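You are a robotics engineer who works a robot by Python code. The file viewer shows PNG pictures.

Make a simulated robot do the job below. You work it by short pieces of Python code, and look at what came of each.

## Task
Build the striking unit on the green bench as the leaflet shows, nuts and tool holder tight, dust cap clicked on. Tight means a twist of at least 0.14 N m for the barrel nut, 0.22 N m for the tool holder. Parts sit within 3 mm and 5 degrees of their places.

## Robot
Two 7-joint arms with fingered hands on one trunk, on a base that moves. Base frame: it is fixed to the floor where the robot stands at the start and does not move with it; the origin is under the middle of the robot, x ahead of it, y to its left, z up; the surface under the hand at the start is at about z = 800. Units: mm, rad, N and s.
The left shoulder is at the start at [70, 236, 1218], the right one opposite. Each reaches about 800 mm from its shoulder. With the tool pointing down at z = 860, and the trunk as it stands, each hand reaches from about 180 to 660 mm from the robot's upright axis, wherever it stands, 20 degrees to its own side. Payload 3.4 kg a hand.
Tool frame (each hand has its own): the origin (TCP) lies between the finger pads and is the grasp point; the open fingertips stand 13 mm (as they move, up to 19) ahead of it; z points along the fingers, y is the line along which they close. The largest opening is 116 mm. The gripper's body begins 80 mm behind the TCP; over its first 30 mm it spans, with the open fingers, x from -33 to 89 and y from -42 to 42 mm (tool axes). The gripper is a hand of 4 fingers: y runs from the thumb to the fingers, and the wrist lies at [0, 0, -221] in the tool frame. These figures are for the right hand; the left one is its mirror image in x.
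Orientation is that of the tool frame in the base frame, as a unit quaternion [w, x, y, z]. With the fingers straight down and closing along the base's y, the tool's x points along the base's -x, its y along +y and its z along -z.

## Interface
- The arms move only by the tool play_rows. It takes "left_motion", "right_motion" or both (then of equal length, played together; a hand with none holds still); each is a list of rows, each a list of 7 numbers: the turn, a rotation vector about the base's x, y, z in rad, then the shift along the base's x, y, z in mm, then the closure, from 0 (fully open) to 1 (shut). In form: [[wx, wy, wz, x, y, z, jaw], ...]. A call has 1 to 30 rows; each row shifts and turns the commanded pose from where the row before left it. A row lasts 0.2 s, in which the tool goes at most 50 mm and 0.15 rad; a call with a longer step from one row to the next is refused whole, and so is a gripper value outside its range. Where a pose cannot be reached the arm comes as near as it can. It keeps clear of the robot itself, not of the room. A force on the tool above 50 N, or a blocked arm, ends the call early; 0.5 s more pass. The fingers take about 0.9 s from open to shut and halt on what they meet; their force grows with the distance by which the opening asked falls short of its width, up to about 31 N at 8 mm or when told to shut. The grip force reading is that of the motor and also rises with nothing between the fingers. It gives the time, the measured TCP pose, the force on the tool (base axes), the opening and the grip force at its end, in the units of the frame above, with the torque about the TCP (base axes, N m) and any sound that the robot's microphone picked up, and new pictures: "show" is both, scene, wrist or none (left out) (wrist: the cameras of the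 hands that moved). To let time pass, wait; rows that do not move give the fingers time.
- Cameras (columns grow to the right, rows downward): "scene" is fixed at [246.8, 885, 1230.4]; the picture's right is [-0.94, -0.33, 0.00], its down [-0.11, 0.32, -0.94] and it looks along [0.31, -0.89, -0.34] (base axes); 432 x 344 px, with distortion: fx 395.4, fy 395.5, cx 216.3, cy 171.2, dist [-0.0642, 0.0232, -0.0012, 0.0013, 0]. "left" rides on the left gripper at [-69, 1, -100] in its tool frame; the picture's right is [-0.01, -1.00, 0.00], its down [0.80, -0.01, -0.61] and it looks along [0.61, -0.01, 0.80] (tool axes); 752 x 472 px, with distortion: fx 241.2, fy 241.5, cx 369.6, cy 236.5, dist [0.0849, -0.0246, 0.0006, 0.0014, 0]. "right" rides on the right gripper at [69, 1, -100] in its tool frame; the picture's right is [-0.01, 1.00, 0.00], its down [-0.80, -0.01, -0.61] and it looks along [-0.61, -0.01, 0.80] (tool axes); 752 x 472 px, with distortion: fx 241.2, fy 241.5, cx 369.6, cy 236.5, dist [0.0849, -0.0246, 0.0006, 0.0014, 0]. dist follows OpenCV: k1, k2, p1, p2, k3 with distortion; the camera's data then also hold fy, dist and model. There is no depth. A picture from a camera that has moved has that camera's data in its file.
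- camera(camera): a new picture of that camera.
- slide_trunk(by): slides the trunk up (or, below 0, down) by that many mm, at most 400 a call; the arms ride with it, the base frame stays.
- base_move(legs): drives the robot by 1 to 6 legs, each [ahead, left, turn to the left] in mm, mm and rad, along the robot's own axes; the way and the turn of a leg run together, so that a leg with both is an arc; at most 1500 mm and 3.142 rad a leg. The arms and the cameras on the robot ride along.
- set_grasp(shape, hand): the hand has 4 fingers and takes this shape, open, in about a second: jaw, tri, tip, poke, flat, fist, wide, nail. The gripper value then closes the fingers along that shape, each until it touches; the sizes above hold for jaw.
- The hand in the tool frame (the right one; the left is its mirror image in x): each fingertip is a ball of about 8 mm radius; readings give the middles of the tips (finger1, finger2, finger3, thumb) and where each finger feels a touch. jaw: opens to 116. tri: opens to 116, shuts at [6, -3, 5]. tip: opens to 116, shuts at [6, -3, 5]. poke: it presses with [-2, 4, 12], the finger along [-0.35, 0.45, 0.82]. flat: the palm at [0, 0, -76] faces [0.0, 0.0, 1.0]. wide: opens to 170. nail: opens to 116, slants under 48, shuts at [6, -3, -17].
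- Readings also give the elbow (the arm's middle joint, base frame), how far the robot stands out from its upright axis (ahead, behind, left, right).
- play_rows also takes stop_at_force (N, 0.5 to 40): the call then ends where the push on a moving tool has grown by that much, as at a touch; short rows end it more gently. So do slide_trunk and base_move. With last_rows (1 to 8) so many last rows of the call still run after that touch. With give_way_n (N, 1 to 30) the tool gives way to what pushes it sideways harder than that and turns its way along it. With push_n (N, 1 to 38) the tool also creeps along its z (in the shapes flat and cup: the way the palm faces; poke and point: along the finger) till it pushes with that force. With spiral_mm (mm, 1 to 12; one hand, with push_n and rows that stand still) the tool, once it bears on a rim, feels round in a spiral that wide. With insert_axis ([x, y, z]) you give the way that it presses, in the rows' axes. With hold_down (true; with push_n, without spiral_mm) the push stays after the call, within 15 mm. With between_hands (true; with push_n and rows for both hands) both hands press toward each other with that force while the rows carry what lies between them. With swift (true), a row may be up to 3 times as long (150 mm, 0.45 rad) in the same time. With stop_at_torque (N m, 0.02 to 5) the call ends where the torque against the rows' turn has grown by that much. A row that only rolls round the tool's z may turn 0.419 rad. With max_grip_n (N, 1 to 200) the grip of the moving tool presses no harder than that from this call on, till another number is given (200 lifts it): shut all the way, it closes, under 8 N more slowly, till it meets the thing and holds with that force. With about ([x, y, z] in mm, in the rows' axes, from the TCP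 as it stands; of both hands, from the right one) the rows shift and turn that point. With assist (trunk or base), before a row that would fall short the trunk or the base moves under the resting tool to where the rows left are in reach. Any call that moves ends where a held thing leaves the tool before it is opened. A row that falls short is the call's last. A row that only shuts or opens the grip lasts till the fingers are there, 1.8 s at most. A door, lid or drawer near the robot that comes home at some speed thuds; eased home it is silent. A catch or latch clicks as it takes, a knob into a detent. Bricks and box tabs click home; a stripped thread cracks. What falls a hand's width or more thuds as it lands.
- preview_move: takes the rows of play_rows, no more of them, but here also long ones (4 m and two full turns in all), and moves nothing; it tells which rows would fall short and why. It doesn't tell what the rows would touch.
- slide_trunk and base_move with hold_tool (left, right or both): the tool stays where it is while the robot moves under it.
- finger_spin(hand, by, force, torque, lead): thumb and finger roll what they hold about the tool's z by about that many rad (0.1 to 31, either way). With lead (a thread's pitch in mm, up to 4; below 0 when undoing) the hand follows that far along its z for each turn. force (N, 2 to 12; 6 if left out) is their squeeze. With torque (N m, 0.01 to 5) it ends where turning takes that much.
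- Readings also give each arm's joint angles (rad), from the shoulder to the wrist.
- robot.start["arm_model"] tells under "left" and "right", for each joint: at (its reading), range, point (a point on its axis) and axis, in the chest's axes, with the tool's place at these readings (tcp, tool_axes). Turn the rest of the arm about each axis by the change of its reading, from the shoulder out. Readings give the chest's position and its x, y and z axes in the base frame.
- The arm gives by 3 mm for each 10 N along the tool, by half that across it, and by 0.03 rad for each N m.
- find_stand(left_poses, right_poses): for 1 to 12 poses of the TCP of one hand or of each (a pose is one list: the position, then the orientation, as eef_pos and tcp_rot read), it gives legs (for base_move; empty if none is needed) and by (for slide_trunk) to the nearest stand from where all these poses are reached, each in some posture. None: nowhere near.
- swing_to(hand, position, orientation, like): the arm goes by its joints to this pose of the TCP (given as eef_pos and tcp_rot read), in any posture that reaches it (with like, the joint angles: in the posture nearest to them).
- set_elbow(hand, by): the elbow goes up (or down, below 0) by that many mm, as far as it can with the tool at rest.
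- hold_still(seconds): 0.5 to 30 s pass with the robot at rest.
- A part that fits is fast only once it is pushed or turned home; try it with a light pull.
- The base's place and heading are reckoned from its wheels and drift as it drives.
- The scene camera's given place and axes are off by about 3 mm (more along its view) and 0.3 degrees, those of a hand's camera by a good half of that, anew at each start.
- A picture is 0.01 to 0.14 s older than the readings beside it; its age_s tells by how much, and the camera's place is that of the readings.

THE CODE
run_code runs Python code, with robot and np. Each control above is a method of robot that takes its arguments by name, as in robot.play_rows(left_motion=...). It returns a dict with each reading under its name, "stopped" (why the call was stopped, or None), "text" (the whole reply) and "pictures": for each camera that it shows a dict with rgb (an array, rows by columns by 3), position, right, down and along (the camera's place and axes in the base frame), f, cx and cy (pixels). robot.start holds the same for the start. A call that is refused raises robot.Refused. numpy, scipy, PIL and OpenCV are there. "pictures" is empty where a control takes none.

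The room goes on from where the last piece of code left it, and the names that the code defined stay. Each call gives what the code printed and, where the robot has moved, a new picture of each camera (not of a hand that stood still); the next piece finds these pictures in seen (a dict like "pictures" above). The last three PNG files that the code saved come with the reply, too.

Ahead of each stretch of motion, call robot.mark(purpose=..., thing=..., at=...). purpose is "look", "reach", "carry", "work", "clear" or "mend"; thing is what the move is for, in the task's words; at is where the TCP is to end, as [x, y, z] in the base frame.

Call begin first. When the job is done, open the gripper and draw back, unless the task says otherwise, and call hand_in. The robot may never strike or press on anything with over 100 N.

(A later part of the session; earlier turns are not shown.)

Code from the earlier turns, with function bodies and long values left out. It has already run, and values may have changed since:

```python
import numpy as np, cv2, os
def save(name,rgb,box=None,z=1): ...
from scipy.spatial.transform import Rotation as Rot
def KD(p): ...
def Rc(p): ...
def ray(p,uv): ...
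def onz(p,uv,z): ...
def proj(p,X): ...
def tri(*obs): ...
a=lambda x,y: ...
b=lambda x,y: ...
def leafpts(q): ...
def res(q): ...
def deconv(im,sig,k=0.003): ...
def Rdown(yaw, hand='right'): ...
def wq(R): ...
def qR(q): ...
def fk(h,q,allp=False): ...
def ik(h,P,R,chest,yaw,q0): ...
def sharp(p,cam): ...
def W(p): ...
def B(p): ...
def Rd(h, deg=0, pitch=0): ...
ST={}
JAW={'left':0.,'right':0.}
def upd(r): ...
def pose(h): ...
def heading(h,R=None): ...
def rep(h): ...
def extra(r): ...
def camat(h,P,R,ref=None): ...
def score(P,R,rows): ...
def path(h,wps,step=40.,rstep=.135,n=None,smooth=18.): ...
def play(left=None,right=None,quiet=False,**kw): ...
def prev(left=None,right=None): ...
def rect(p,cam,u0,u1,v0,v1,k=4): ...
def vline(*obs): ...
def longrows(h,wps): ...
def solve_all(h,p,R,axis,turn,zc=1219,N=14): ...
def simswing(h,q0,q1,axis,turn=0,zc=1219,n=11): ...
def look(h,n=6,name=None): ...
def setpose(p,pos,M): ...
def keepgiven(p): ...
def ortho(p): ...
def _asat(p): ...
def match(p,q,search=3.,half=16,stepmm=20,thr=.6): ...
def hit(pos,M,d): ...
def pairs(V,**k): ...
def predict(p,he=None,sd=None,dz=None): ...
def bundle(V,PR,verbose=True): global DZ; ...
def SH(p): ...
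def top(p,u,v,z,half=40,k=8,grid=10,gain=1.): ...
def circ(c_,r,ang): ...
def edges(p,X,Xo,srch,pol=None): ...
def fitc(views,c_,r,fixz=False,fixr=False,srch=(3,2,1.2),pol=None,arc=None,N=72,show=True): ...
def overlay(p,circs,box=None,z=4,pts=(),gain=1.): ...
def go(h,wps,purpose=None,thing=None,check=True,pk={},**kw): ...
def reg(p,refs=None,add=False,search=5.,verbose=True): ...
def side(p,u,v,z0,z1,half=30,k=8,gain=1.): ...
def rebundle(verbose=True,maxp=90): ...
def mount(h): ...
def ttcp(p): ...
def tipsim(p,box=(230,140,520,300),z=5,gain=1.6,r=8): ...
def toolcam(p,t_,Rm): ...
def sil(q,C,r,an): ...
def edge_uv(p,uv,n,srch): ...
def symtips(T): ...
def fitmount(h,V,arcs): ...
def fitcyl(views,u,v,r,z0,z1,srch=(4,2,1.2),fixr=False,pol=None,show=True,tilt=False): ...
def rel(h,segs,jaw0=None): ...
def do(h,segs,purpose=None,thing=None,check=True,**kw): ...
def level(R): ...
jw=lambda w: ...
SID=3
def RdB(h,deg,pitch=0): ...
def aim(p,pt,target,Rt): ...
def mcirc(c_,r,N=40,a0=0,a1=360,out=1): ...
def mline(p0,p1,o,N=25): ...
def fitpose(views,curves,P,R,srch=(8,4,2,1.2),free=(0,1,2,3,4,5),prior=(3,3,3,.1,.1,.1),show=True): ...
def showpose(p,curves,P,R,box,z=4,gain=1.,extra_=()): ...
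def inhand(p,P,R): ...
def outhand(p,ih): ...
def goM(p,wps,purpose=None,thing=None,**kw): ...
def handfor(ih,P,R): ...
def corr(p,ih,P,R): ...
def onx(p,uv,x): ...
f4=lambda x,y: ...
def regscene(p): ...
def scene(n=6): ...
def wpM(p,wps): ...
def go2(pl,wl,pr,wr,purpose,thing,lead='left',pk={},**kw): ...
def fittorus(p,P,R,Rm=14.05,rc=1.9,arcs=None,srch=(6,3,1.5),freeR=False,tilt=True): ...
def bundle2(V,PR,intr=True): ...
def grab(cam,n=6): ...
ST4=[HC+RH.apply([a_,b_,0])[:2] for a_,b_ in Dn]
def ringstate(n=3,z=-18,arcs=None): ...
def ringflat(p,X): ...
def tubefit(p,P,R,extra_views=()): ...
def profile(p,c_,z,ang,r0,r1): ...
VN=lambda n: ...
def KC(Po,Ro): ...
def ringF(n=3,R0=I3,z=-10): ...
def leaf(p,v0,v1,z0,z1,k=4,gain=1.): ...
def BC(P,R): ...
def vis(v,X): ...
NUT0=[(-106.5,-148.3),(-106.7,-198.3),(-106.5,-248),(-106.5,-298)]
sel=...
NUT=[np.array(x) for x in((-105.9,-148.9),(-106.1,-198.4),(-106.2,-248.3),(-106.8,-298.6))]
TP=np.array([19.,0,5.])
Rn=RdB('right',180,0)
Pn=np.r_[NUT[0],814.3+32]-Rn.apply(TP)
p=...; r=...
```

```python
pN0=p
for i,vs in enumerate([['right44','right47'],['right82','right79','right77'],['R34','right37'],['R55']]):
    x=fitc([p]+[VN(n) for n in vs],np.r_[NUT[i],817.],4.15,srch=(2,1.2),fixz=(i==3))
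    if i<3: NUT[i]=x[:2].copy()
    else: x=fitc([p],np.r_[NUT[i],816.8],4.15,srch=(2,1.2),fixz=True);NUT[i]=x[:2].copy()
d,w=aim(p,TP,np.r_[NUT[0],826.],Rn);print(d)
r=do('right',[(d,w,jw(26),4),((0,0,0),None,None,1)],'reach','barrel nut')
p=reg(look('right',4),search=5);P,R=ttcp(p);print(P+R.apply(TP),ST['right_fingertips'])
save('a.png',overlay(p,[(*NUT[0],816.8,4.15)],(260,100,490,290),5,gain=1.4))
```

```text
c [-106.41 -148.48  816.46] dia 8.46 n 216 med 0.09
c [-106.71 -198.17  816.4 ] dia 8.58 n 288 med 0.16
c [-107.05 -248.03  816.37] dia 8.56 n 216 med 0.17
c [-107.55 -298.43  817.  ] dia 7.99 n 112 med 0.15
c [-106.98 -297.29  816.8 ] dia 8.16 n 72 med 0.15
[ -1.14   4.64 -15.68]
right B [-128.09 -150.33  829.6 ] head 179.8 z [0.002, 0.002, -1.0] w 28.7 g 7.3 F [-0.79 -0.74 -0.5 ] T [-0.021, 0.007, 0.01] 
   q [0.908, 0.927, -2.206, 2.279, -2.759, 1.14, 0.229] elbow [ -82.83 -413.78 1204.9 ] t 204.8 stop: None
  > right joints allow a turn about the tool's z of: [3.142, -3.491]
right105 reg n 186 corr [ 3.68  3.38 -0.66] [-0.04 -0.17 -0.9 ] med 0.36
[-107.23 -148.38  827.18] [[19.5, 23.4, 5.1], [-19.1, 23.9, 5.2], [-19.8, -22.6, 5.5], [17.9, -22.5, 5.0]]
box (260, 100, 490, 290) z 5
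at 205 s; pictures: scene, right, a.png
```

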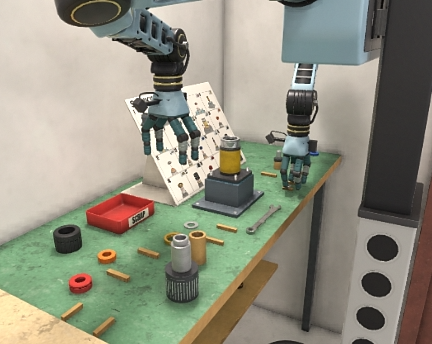

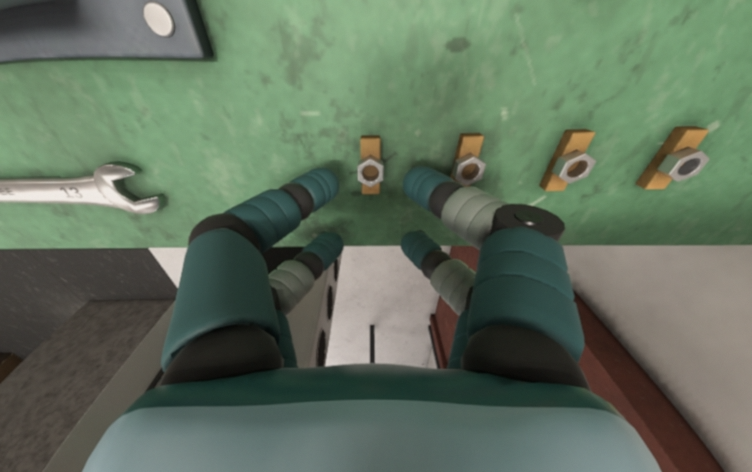

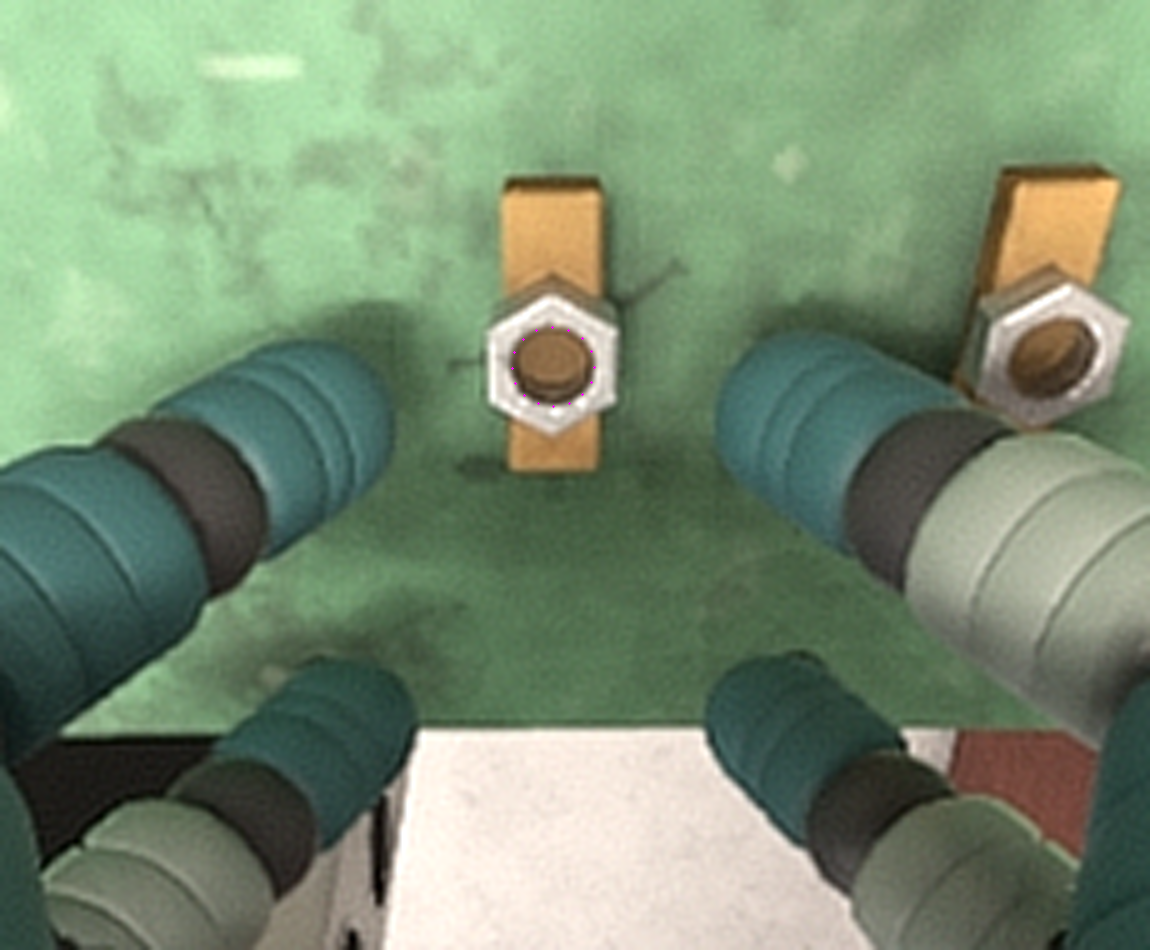

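```python
d,w=aim(p,[18.8,0.3,5],np.r_[NUT[0],814.4],Rn);print(d)
r=do('right',[(d,w,jw(22),3),((0,0,0),None,None,1)],'reach','barrel nut')
p=reg(look('right',3),search=4);P,R=ttcp(p);e=np.r_[NUT[0],814.4]-(P+R.apply([18.8,.3,5]));print(e)
if np.abs(e).max()<1.0:
    r=do('right',[((0,0,0),None,1.,1),((0,0,0),None,None,1)],'reach','barrel nut',max_grip_n=14)
    p=reg(look('right',4),search=4);P,R=ttcp(p);print(P+R.apply(TP),ST['right_fingertips'])
save('a.png',overlay(p,[(*NUT[0],816.5,4.2)],(300,130,450,280),7,gain=1.4))
```

```text
[  1.04   0.1  -12.74]
right B [-127.24 -149.28  817.8 ] head -179.9 z [0.002, 0.004, -1.0] w 21.6 g 0.1 F [-0.4  -0.67  0.  ] T [-0.018, -0.013, 0.02] 
   q [0.888, 0.904, -2.204, 2.231, -2.766, 1.115, 0.225] elbow [ -81.93 -407.46 1194.9 ] t 205.8 stop: None
  > right joints allow a turn about the tool's z of: [3.142, -3.491]
right106 reg n 211 corr [2.64 1.81 0.46] [-0.39  1.86  0.34] med 0.35
[ 0.21 -0.   -0.54]
right B [-127.46 -149.21  817.7 ] head -179.9 z [0.002, 0.004, -1.0] w 5.3 g 13.9 F [ 0.66 -0.3   0.  ] T [-0.034, 0.025, -0.01] 
   q [0.888, 0.904, -2.204, 2.231, -2.766, 1.114, 0.225] elbow [ -81.93 -407.46 1194.9 ] t 207.3 stop: None
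  > right_touch: [[19.2, 8.3, 4.1], -, -, [17.8, -4.4, 4.1]]
  > right joints allow a turn about the tool's z of: [3.142, -3.491]
right107 reg n 183 corr [2.6  1.68 0.3 ] [0.06 1.7  0.02] med 0.38
[-106.57 -148.11  814.68] [[19.0, 13.0, 5.4], [-18.6, 4.6, 3.9], [-18.0, -6.0, 4.2], [17.5, -9.6, 4.4]]
box (300, 130, 450, 280) z 7
at 207 s; pictures: scene, right, a.png
```

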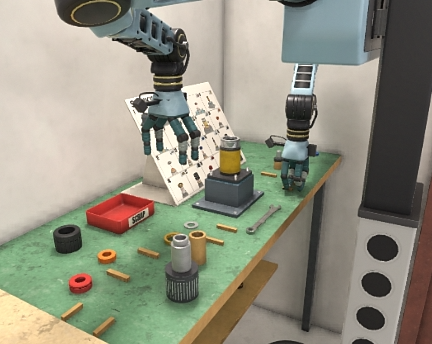

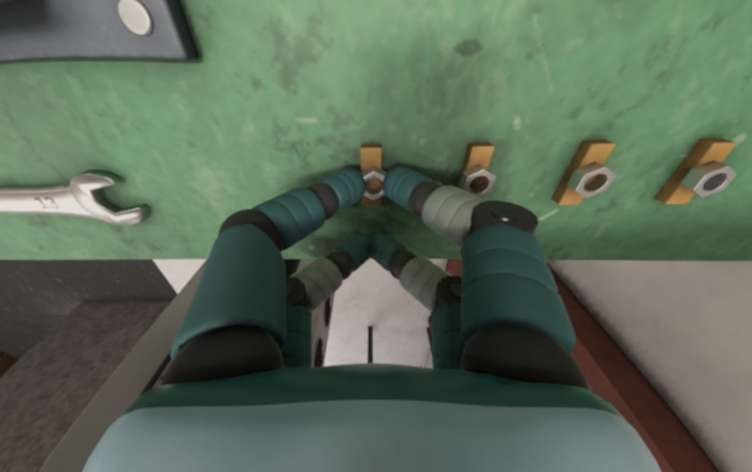

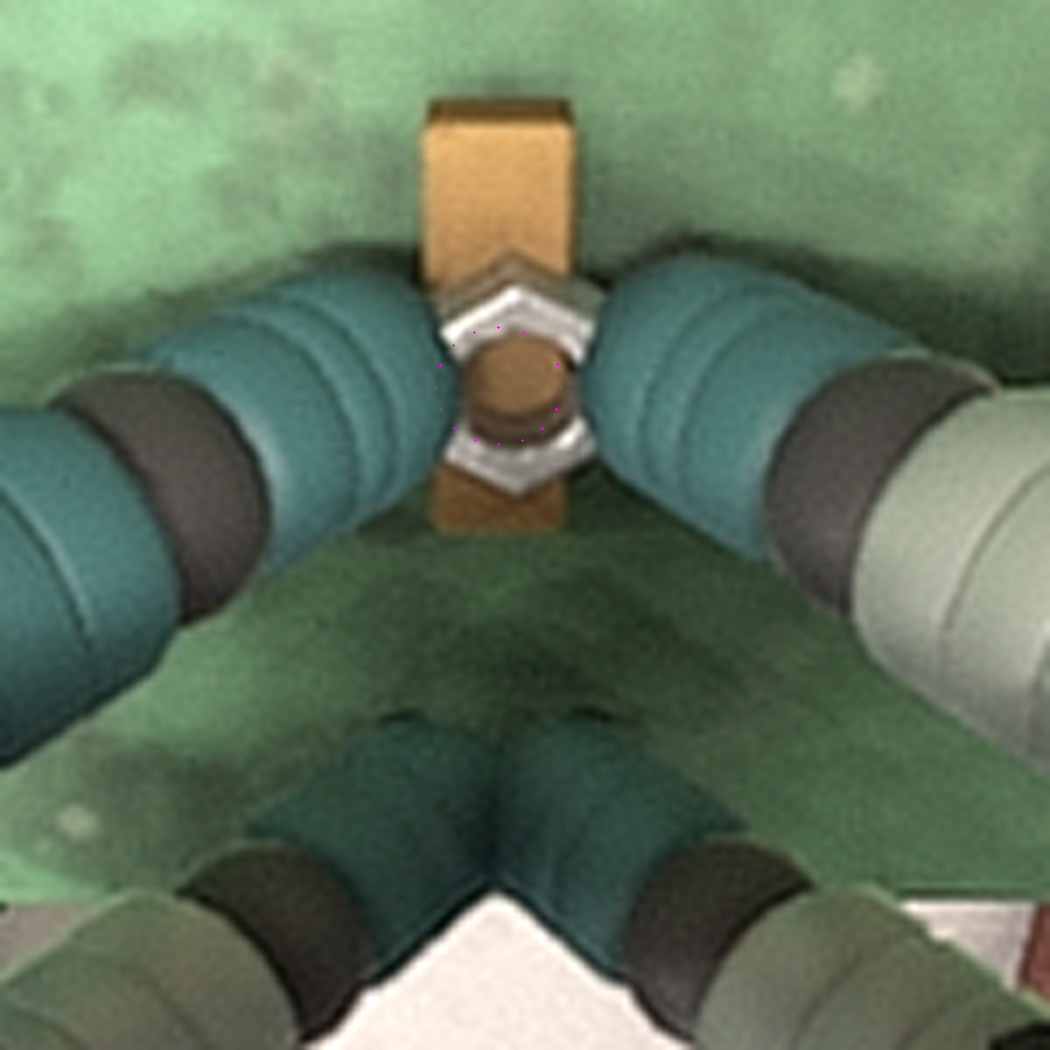

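```python
def hexm(af=13.,z=0,frac=(0.08,.6)):
    Rc_=af/np.sqrt(3);out=[]
    for c0 in(0,180):
        for sg in(1,-1):
            a0,a1=np.radians(c0),np.radians(c0+60*sg);A=np.array([np.cos(a0),np.sin(a0),0])*Rc_;Bq=np.array([np.cos(a1),np.sin(a1),0])*Rc_;n=(A+Bq)/np.linalg.norm(A+Bq)
            out.append((mline(A+(Bq-A)*frac[0]+[0,0,z],A+(Bq-A)*frac[1]+[0,0,z],n,8),None))
    return out
NCV=[(mcirc([0,0,-.5],4.25,16,-50,50),None),(mcirc([0,0,-.5],4.25,16,130,230),None)]+hexm(z=-.3)
P0,R0n=fitpose([p],NCV,np.r_[NUT[0]+[0,-1.3],817.],Rot.from_euler('z',-.3,degrees=True),srch=(2,1.2),free=(0,1,5));ihN=inhand(p,P0,R0n);print(ihN[0])
print(ST4)
SC=np.array([s for s in ST4 if s[0]<0 and s[1]>0][0][:2]);Rs_=RdB('right',166,0)
Ph=np.r_[SC+8*np.array([-.8,.6]),908.]-Rs_.apply(ihN[0]);print(Ph)
P,R=ttcp(p)
r=goM(p,[(P+[1,2,28],Rn),((-92,-75,905),RdB('right',176)),((-72,20,914),RdB('right',169)),(Ph,Rs_)],'carry','barrel nut',pk=dict(smooth=20.))
p=reg(look('right',4),search=8);pl=reg(look('left',4),search=5);Po,Ro=outhand(p,ihN);print(Po,ST['right_fingertips'])
Po,Ro=fitpose([p],NCV,Po,Ro,srch=(2,1.2),free=(0,1,5));print(inhand(p,Po,Ro)[0])
save('a.png',showpose(p,NCV,Po,Ro,(280,100,470,280),6,gain=1.5,extra_=[(s[0],s[1],893.4,4) for s in ST4]))
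save('b.png',side(pl,*SC,860,960,half=50,k=9,gain=1.5))
```

```text
pose [-106.75 -149.75  817.  ] rot deg [ 0.    0.   -0.65] n 67 med 0.11
[18.82  1.63  2.67]
[array([38.95, 35.38]), array([ 38.6 , -34.62]), array([-31.05,  35.73]), array([-31.4 , -34.27])]
[-55.31  46.67 910.67]
right B [-56.71  46.97 908.8 ] head 166.0 z [-0.002, -0.002, -1.0] w 5.3 g 14.3 F [ 0.47 -0.43 -0.7 ] T [-0.026, -0.025, 0.02] 
   q [0.932, 0.271, -1.778, 2.016, -2.288, 1.527, 0.504] elbow [  -1.21 -254.24 1159.  ] t 209.7 stop: None
  > right_touch: [[19.4, 8.6, 3.3], -, -, [18.4, -5.2, 4.2]]
  > right joints allow a turn about the tool's z of: [2.967, -3.84]
right108 reg n 496 corr [ 2.25  1.95 -0.23] [-1.66  0.91  2.05] med 0.3
left109 reg n 1172 corr [ 0.46 -1.39 -0.67] [ 1.44 -0.08  0.14] med 0.26
[-37.9   41.13 907.29] [[19.0, 13.0, 5.4], [-18.6, 4.6, 3.9], [-18.0, -6.0, 4.2], [17.5, -9.6, 4.4]]
pose [-37.76  40.87 907.29] rot deg [ -0.27   0.23 -12.58] n 65 med 0.18
[19.02  1.85  2.67]
box (280, 100, 470, 280) z 6
at 210 s; pictures: scene, right, a.png, b.png
```

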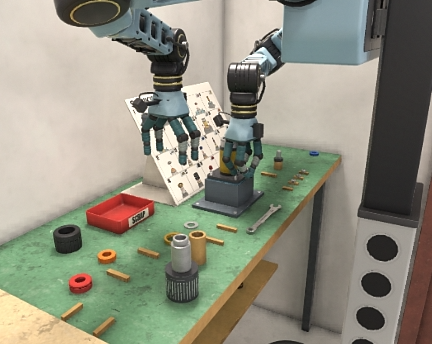

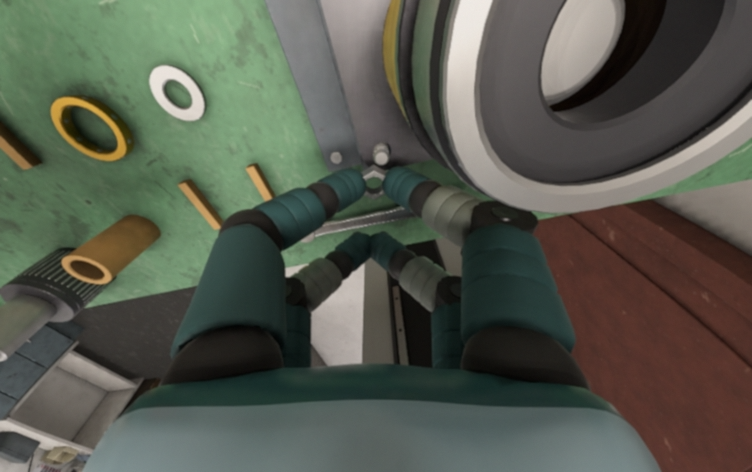

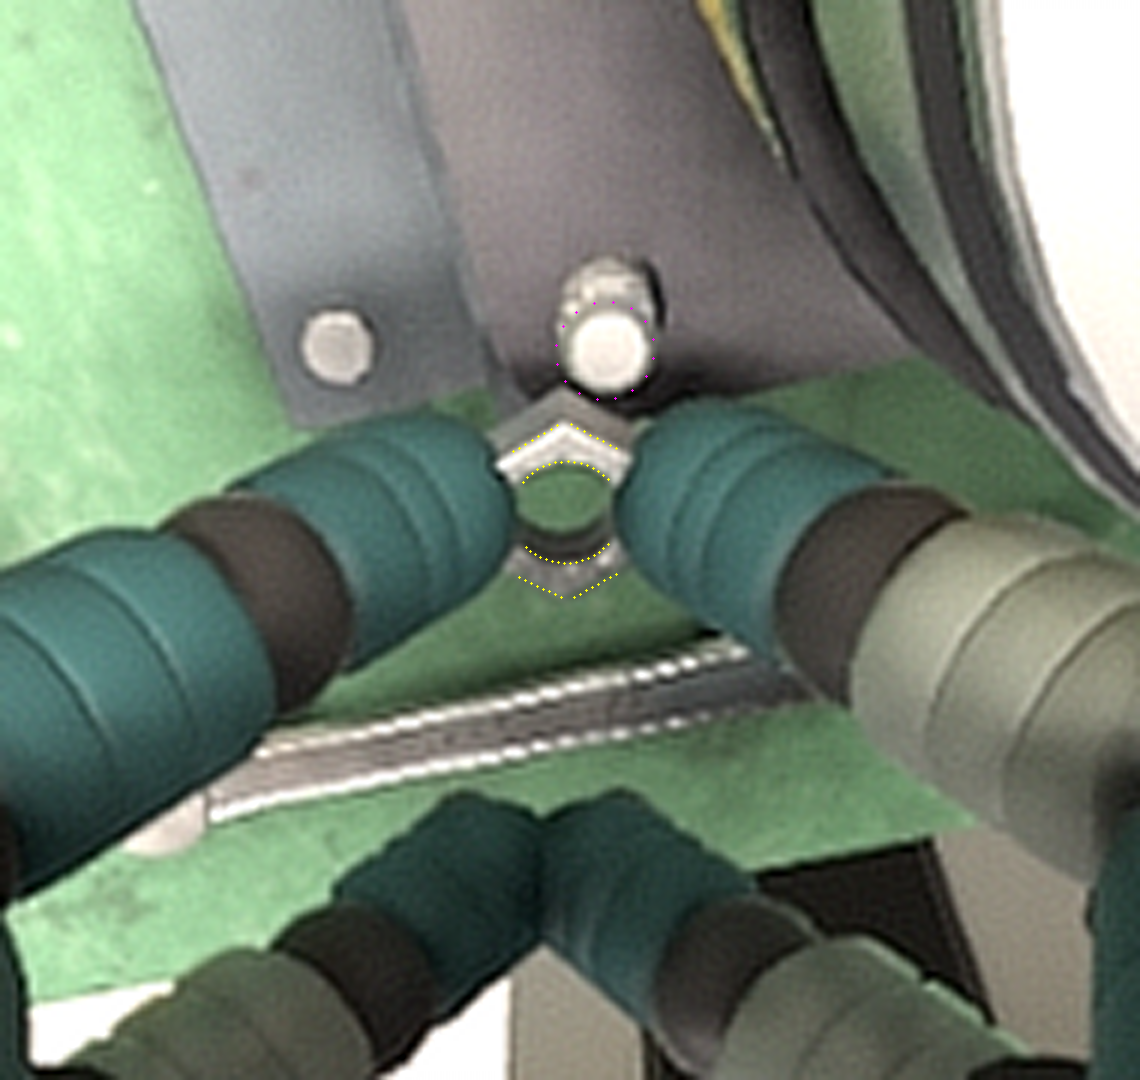

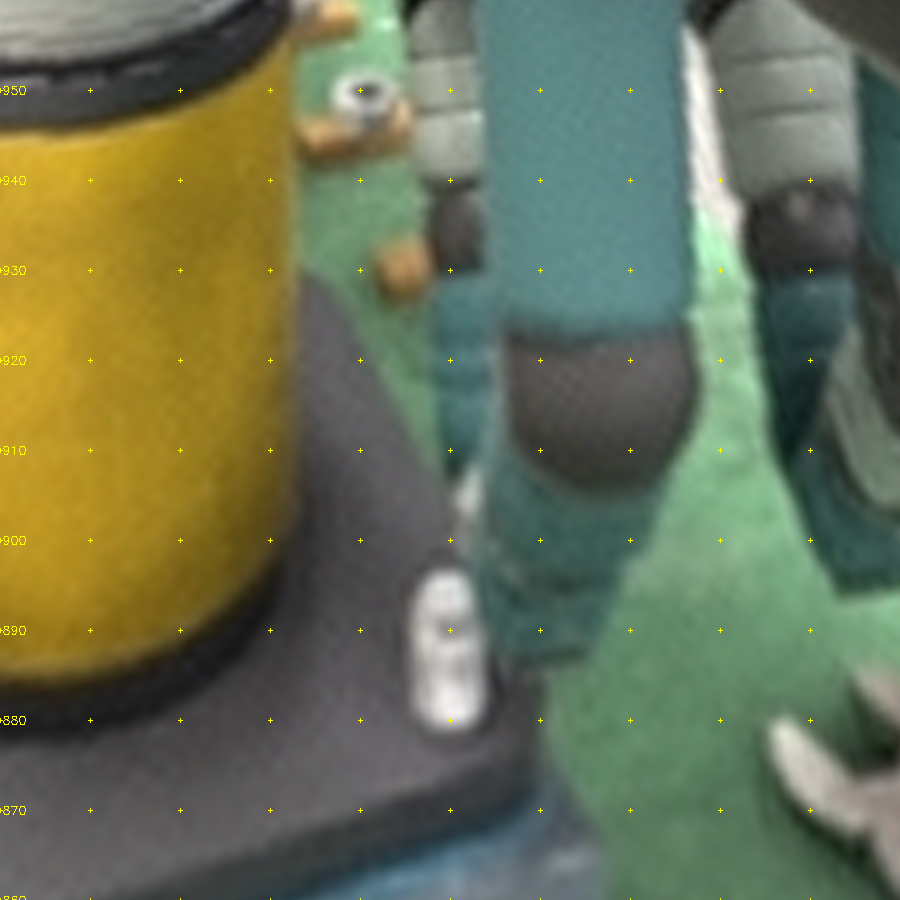

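```python
ihN=inhand(p,Po,Ro)
x=fitc([p],np.r_[SC,893.4],3.3,fixz=True,srch=(1.5,1.2));SCp=x[:2]
x2=fitc([p,pl,VN('left103')],np.r_[SC,893.4],3.3,srch=(1.5,1.2),arc=(0,90))
d,w=aim(p,ihN[0],np.r_[SCp,893.4+6.3+2.],Rs_);print(d,w)
r=do('right',[(d,w,None,2),((0,0,0),None,None,2)],'carry','barrel nut')
p=reg(look('right',4),search=4);Po,Ro=fitpose([p],NCV,*outhand(p,ihN),srch=(2,1.2),free=(0,1,5));print(inhand(p,Po,Ro)[0])
save('a.png',showpose(p,NCV,Po,Ro,(335,145,415,215),14,gain=1.5,extra_=[(*SCp,893.4,3.3),(*SCp,883,4)]))
```

```text
c [-31.26  35.49 893.4 ] dia 6.33 n 72 med 0.12
c [-30.93  35.52 893.68] dia 6.60 n 216 med 0.10
[ 6.49 -5.39 -5.63] [ 0. -0.  0.]
right B [-50.04  42.06 903.9 ] head 166.0 z [0.0, 0.0, -1.0] w 5.4 g 14.5 F [-0.41  0.64 -0.1 ] T [0.038, 0.016, -0.01] 
   q [0.934, 0.291, -1.784, 2.009, -2.292, 1.506, 0.483] elbow [  -1.37 -258.92 1162.3 ] t 210.8 stop: None
  > right_touch: [[19.4, 8.0, 4.2], -, -, [19.6, -4.6, 4.9]]
  > right joints allow a turn about the tool's z of: [2.967, -3.84]
right110 reg n 494 corr [ 3.18  1.3  -0.49] [-0.28  0.07 -0.52] med 0.27
pose [-31.81  35.83 902.2 ] rot deg [ -0.17   0.2  -13.27] n 65 med 0.20
[19.05  1.75  2.67]
box (335, 145, 415, 215) z 14
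at 211 s; pictures: scene, right, a.png
```

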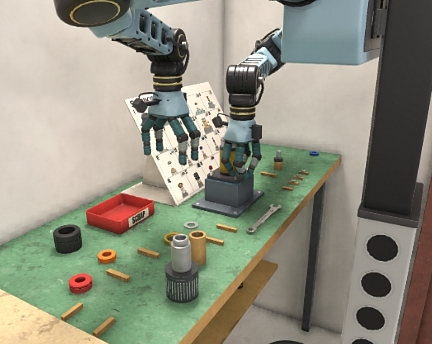

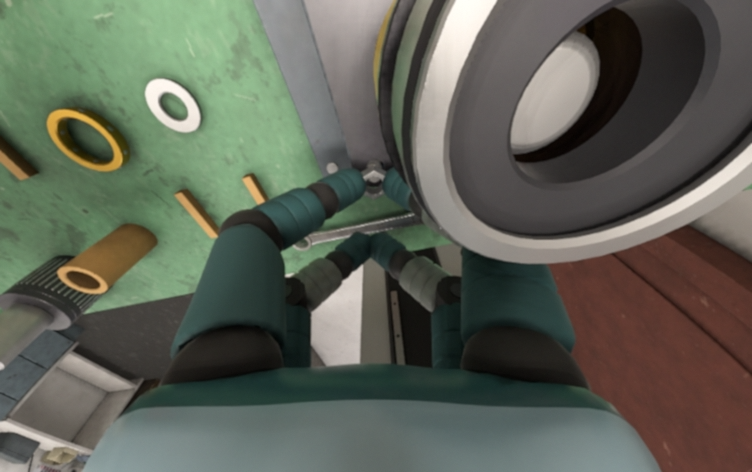

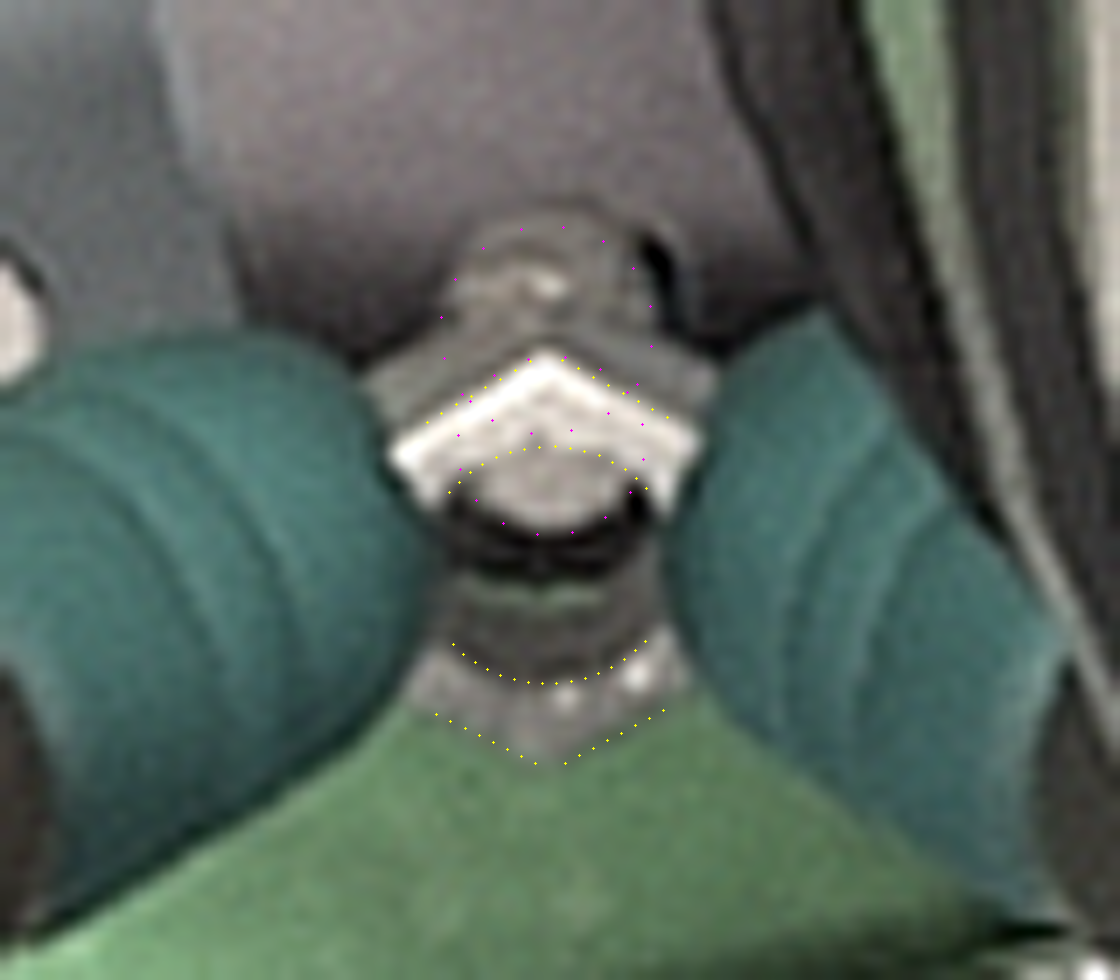

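```python
r=do('right',[((0.6,-0.33,-1.2),None,None,1),((0,0,0),None,None,1)],'carry','barrel nut')
r=do('right',[((0,0,0),None,None,4)],'carry','barrel nut',push_n=3)
p=reg(look('right',4),search=4);Po,Ro=fitpose([p],NCV,*outhand(p,ihN),srch=(2,1.2),free=(0,1,5));print(inhand(p,Po,Ro)[0])
save('a.png',showpose(p,NCV,Po,Ro,(335,145,415,215),14,gain=1.5,extra_=[(*SCp,893.4,3.3),(*SCp,883,4)]))
```

```text
right B [-50.77  40.93 902.2 ] head 166.1 z [0.0, 0.0, -1.0] w 4.1 g 14.0 F [-0.1  -0.02  0.1 ] T [-0.028, 0.046, -0.01] 
   q [0.934, 0.293, -1.785, 2.005, -2.293, 1.503, 0.482] elbow [  -4.62 -258.23 1163.8 ] t 211.3 stop: None
  > right_touch: [[18.9, 7.2, 4.1], -, -, [18.8, -6.5, 4.6]]
  > right joints allow a turn about the tool's z of: [2.967, -3.84]
right B [-49.97  40.35 898.  ] head 166.0 z [0.0, 0.0, -1.0] w 4.1 g 13.8 F [ 1.08 -1.04  0.5 ] T [-0.013, -0.043, -0.01] 
   q [0.929, 0.291, -1.789, 1.997, -2.299, 1.496, 0.478] elbow [  -4.54 -259.34 1161.1 ] t 212.6 stop: None
  > right_touch: [[18.9, 7.1, 4.1], -, -, [18.2, -5.9, 4.6]]
  > right joints allow a turn about the tool's z of: [2.967, -3.84]
right111 reg n 476 corr [3.41 1.23 0.81] [-0.74  1.36  1.16] med 0.28
pose [-30.81  36.46 897.49] rot deg [ -0.21   0.18 -15.83] n 65 med 0.28
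[19.21  0.48  2.67]
box (335, 145, 415, 215) z 14
at 213 s; pictures: scene, right, a.png
```

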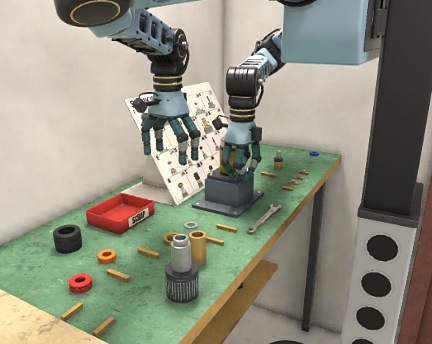

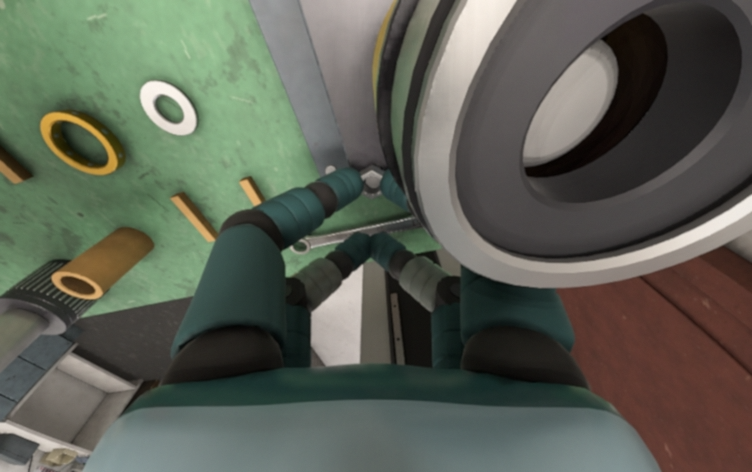

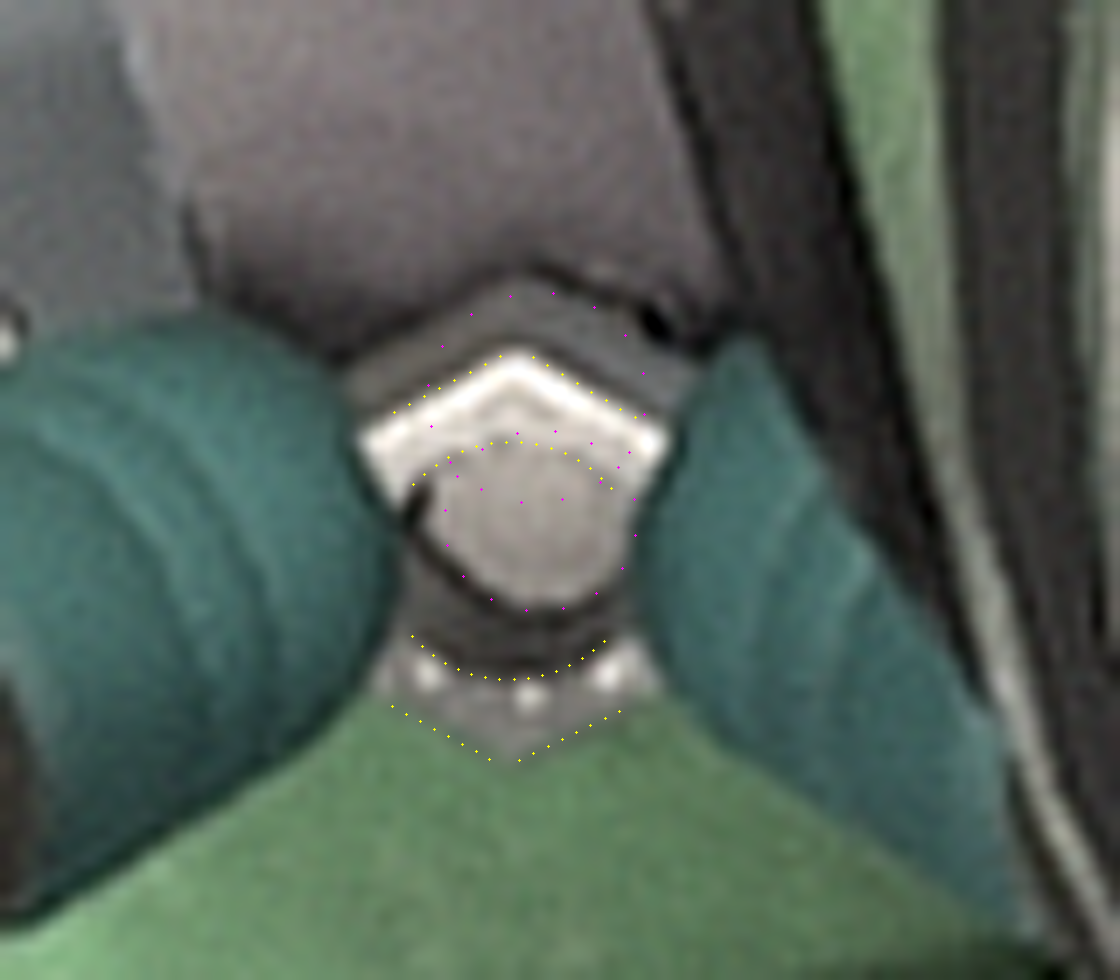

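```python
r=do('right',[((-0.15,-0.75,0),None,None,1),((0,0,0),None,None,5)],'carry','barrel nut',push_n=3)
p=reg(look('right',4),search=4);Po,Ro=fitpose([p],NCV,*outhand(p,(np.array([19.2,.5,2.67]),ihN[1])),srch=(2,1.2),free=(0,1,5));print(inhand(p,Po,Ro)[0],ST['right_fingertips'])
pl=reg(look('left',4),search=5)
save('a.png',showpose(p,NCV,Po,Ro,(335,145,415,215),14,gain=1.5,extra_=[(*SCp,893.4,3.3),(*SCp,883,4)]))
save('b.png',side(pl,*SC,860,930,half=40,k=12,gain=1.7))
```

```text
right B [-50.03  40.75 893.4 ] head 166.0 z [-0.0, -0.002, -1.0] w 4.6 g 13.4 F [ 0.15 -0.28  4.  ] T [-0.046, -0.089, -0.03] 
   q [0.925, 0.293, -1.796, 1.988, -2.307, 1.485, 0.476] elbow [  -4.73 -257.54 1159.4 ] t 214.1 stop: None
  > right_touch: [[18.7, 6.8, 4.4], -, -, [18.2, -5.5, 3.8]]
  > right joints allow a turn about the tool's z of: [2.967, -3.84]
right112 reg n 456 corr [ 3.69  1.13 -1.55] [ 0.15  0.32 -0.07] med 0.27
pose [-31.24  35.64 893.39] rot deg [ -0.18   0.13 -14.21] n 65 med 0.26
[18.78  0.79  2.67] [[18.6, 11.4, 4.2], [-18.6, 4.6, 3.9], [-18.0, -6.0, 4.2], [18.2, -10.7, 4.1]]
left113 reg n 961 corr [ 0.47 -1.35 -0.7 ] [1.41 0.02 0.14] med 0.27
box (335, 145, 415, 215) z 14
at 214 s; pictures: scene, right, a.png, b.png
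```

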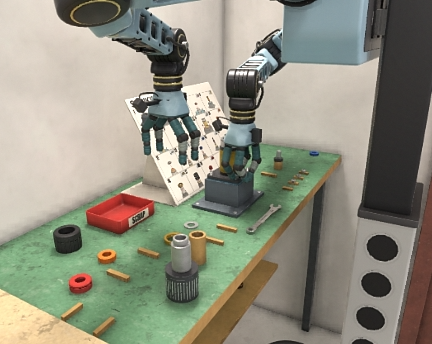

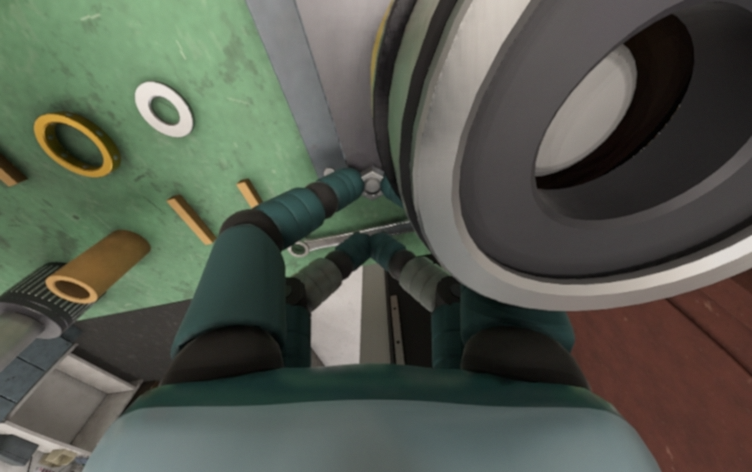

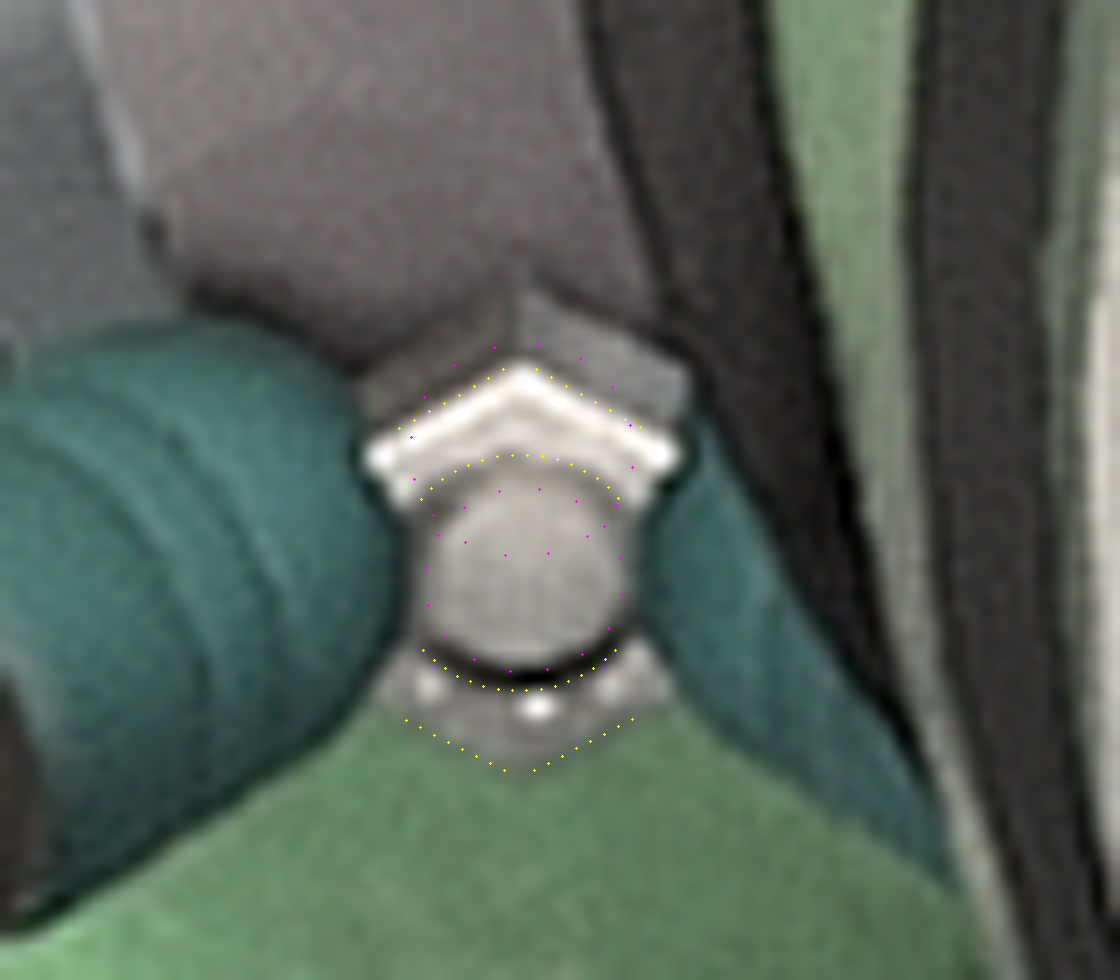

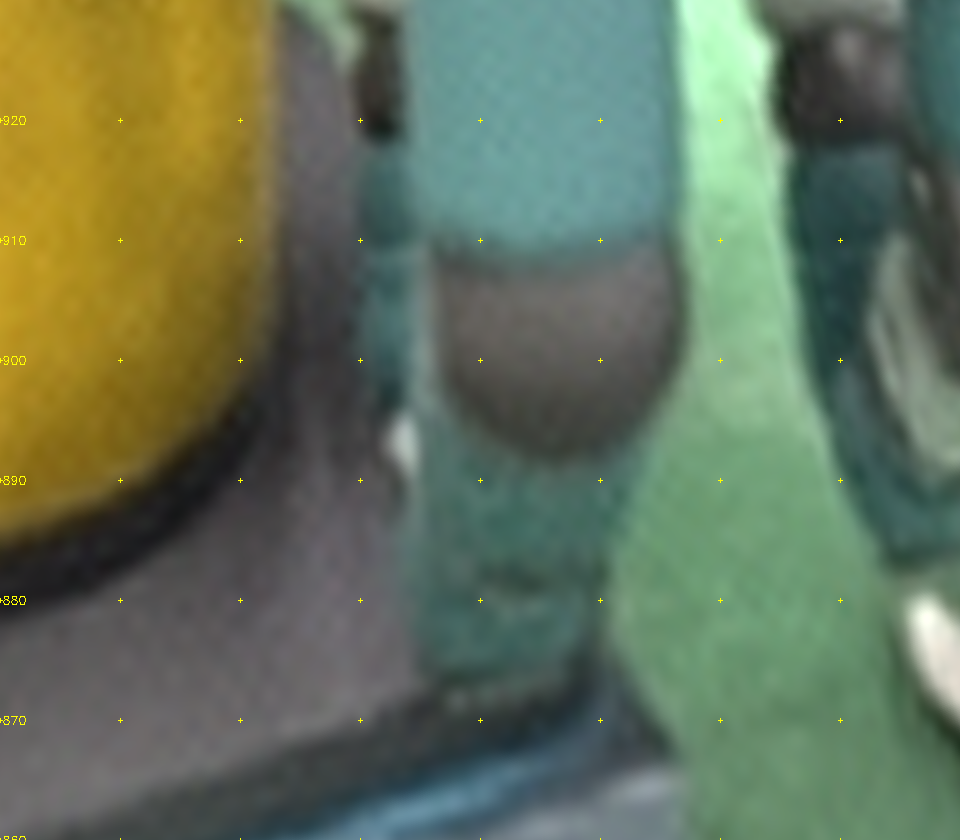

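```python
def Tz(h='right',pt=(18.8,0.5,4)):
    P,R=pose(h);F=np.array(ST[h+'_wrist_force']);T=np.array(ST[h+'_wrist_torque']);return float((T-np.cross(R.apply(pt)/1000,F))[2])
def turn(h,deg,pt,n,jaw=None,dz=0,purpose='work',thing='barrel nut',**kw):
    ab=pose(h)[1].apply(pt).tolist();rows=rel(h,[((0,0,dz),(0,0,np.radians(deg)),jaw,n)])
    t=robot.preview_move(**{h+'_motion':rows})['text']
    if 'every row' not in t: print('preview',t)
    P=pose(h)[0];robot.mark(purpose=purpose,thing=thing,at=(P+np.array(ab)-Rot.from_euler('z',deg,degrees=True).apply(ab)+[0,0,dz]).tolist())
    r=play(**{h:rows},about=ab,**kw);print('Tz about the part %.3f'%Tz(h,pt));return r
r=turn('right',-31,[18.8,0.8,0],5,push_n=3)
pl=reg(look('left',4),search=5)
save('b.png',side(pl,*SC,860,930,half=40,k=12,gain=1.7))
```

```text
right B [-45.31  47.89 894.7 ] head 135.4 z [0.001, -0.004, -1.0] w 4.6 g 14.5 F [-1.22 -1.21  2.9 ] T [-0.071, -0.062, -0.04] 
   q [0.817, 0.278, -1.693, 1.948, -2.367, 1.562, 0.932] elbow [ -21.99 -253.54 1140.8 ] t 215.7 stop: None
  > right_touch: [[18.1, 6.4, 4.3], -, -, [18.7, -5.6, 4.6]]
  > right joints allow a turn about the tool's z of: [2.443, -4.363]
Tz about the part -0.008
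left114 reg n 955 corr [ 0.39 -1.36 -0.7 ] [1.37 0.01 0.09] med 0.27
at 216 s; pictures: scene, right, b.png
```

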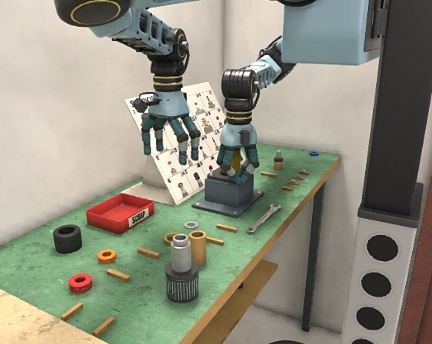

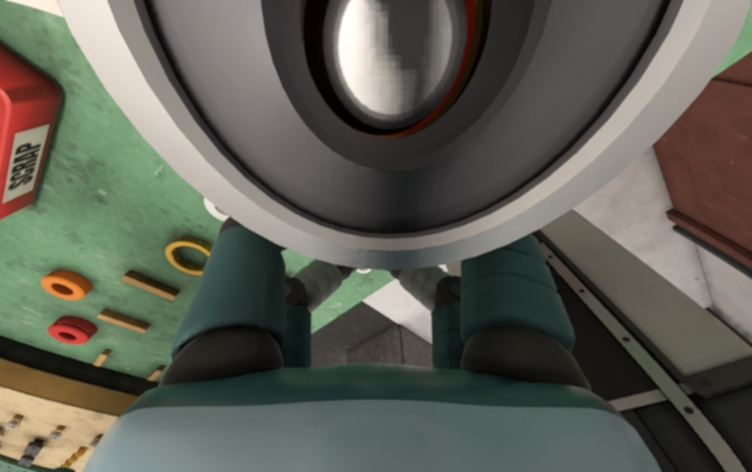

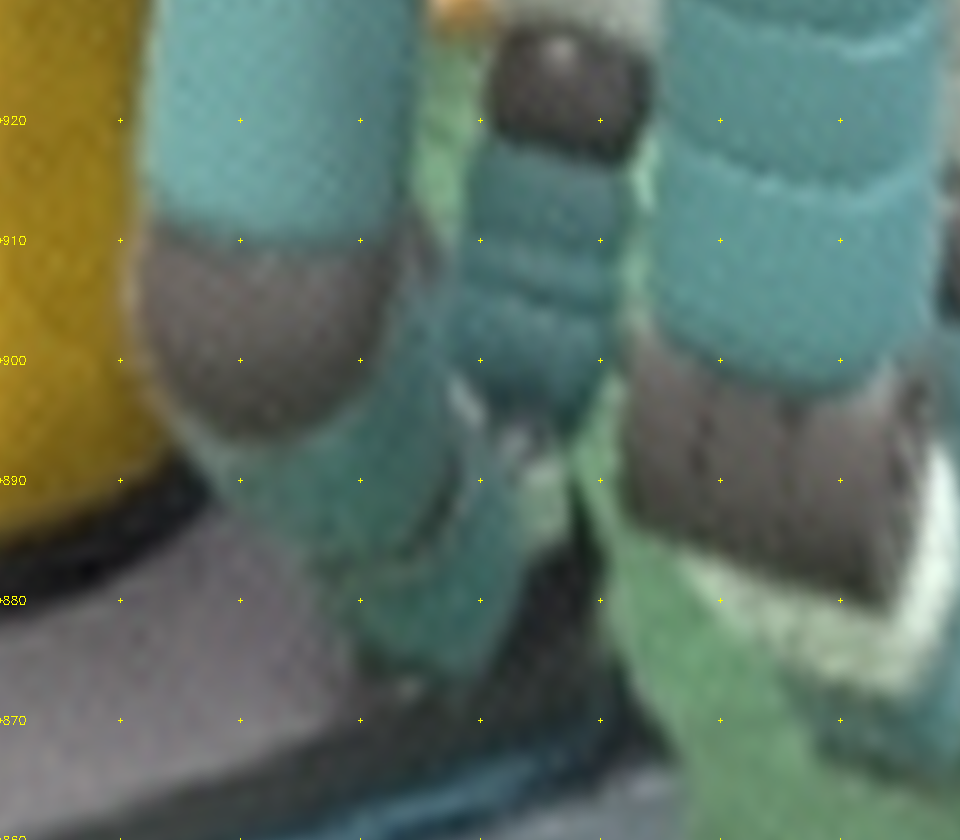

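```python
pIn=look('right',6);pIn['sid']=SID;keepgiven(pIn);setpose(pIn,*predict(pIn))
robot.mark(purpose='work',thing='barrel nut',at=pose('right')[0].tolist())
r=upd(robot.finger_spin(hand='right',by=3.14,force=6));rep('right');extra(r);print(ST['right_fingertips'])
pl=reg(look('left',4),search=5)
save('b.png',side(pl,*SC,860,930,half=40,k=12,gain=1.7))
save('a.png',overlay(pIn,[],(280,0,520,180),5,gain=2.2))
```

```text
right B [-39.21  40.87 904.9 ] head 142.9 z [0.037, 0.001, -0.999] w 0.0 g 6.4 F [-0.03  0.2   0.  ] T [-0.008, -0.011, -0.02] 
   q [0.895, 0.302, -1.738, 2.005, -2.347, 1.543, 0.853] elbow [  -6.94 -261.44 1154.5 ] t 227.4 stop: the grip shut on nothing
  > fingers rolled: 0.663
  > strokes: 1
  > stopped: the grip shut on nothing
[[19.4, 6.2, 4.9], [-18.4, 5.6, 4.9], [-18.0, -6.0, 4.2], [19.3, -4.9, 5.3]]
left116 reg n 1153 corr [ 0.42 -1.38 -0.72] [1.45 0.03 0.22] med 0.27
box (280, 0, 520, 180) z 5
at 227 s; pictures: scene, right, b.png, a.png
```

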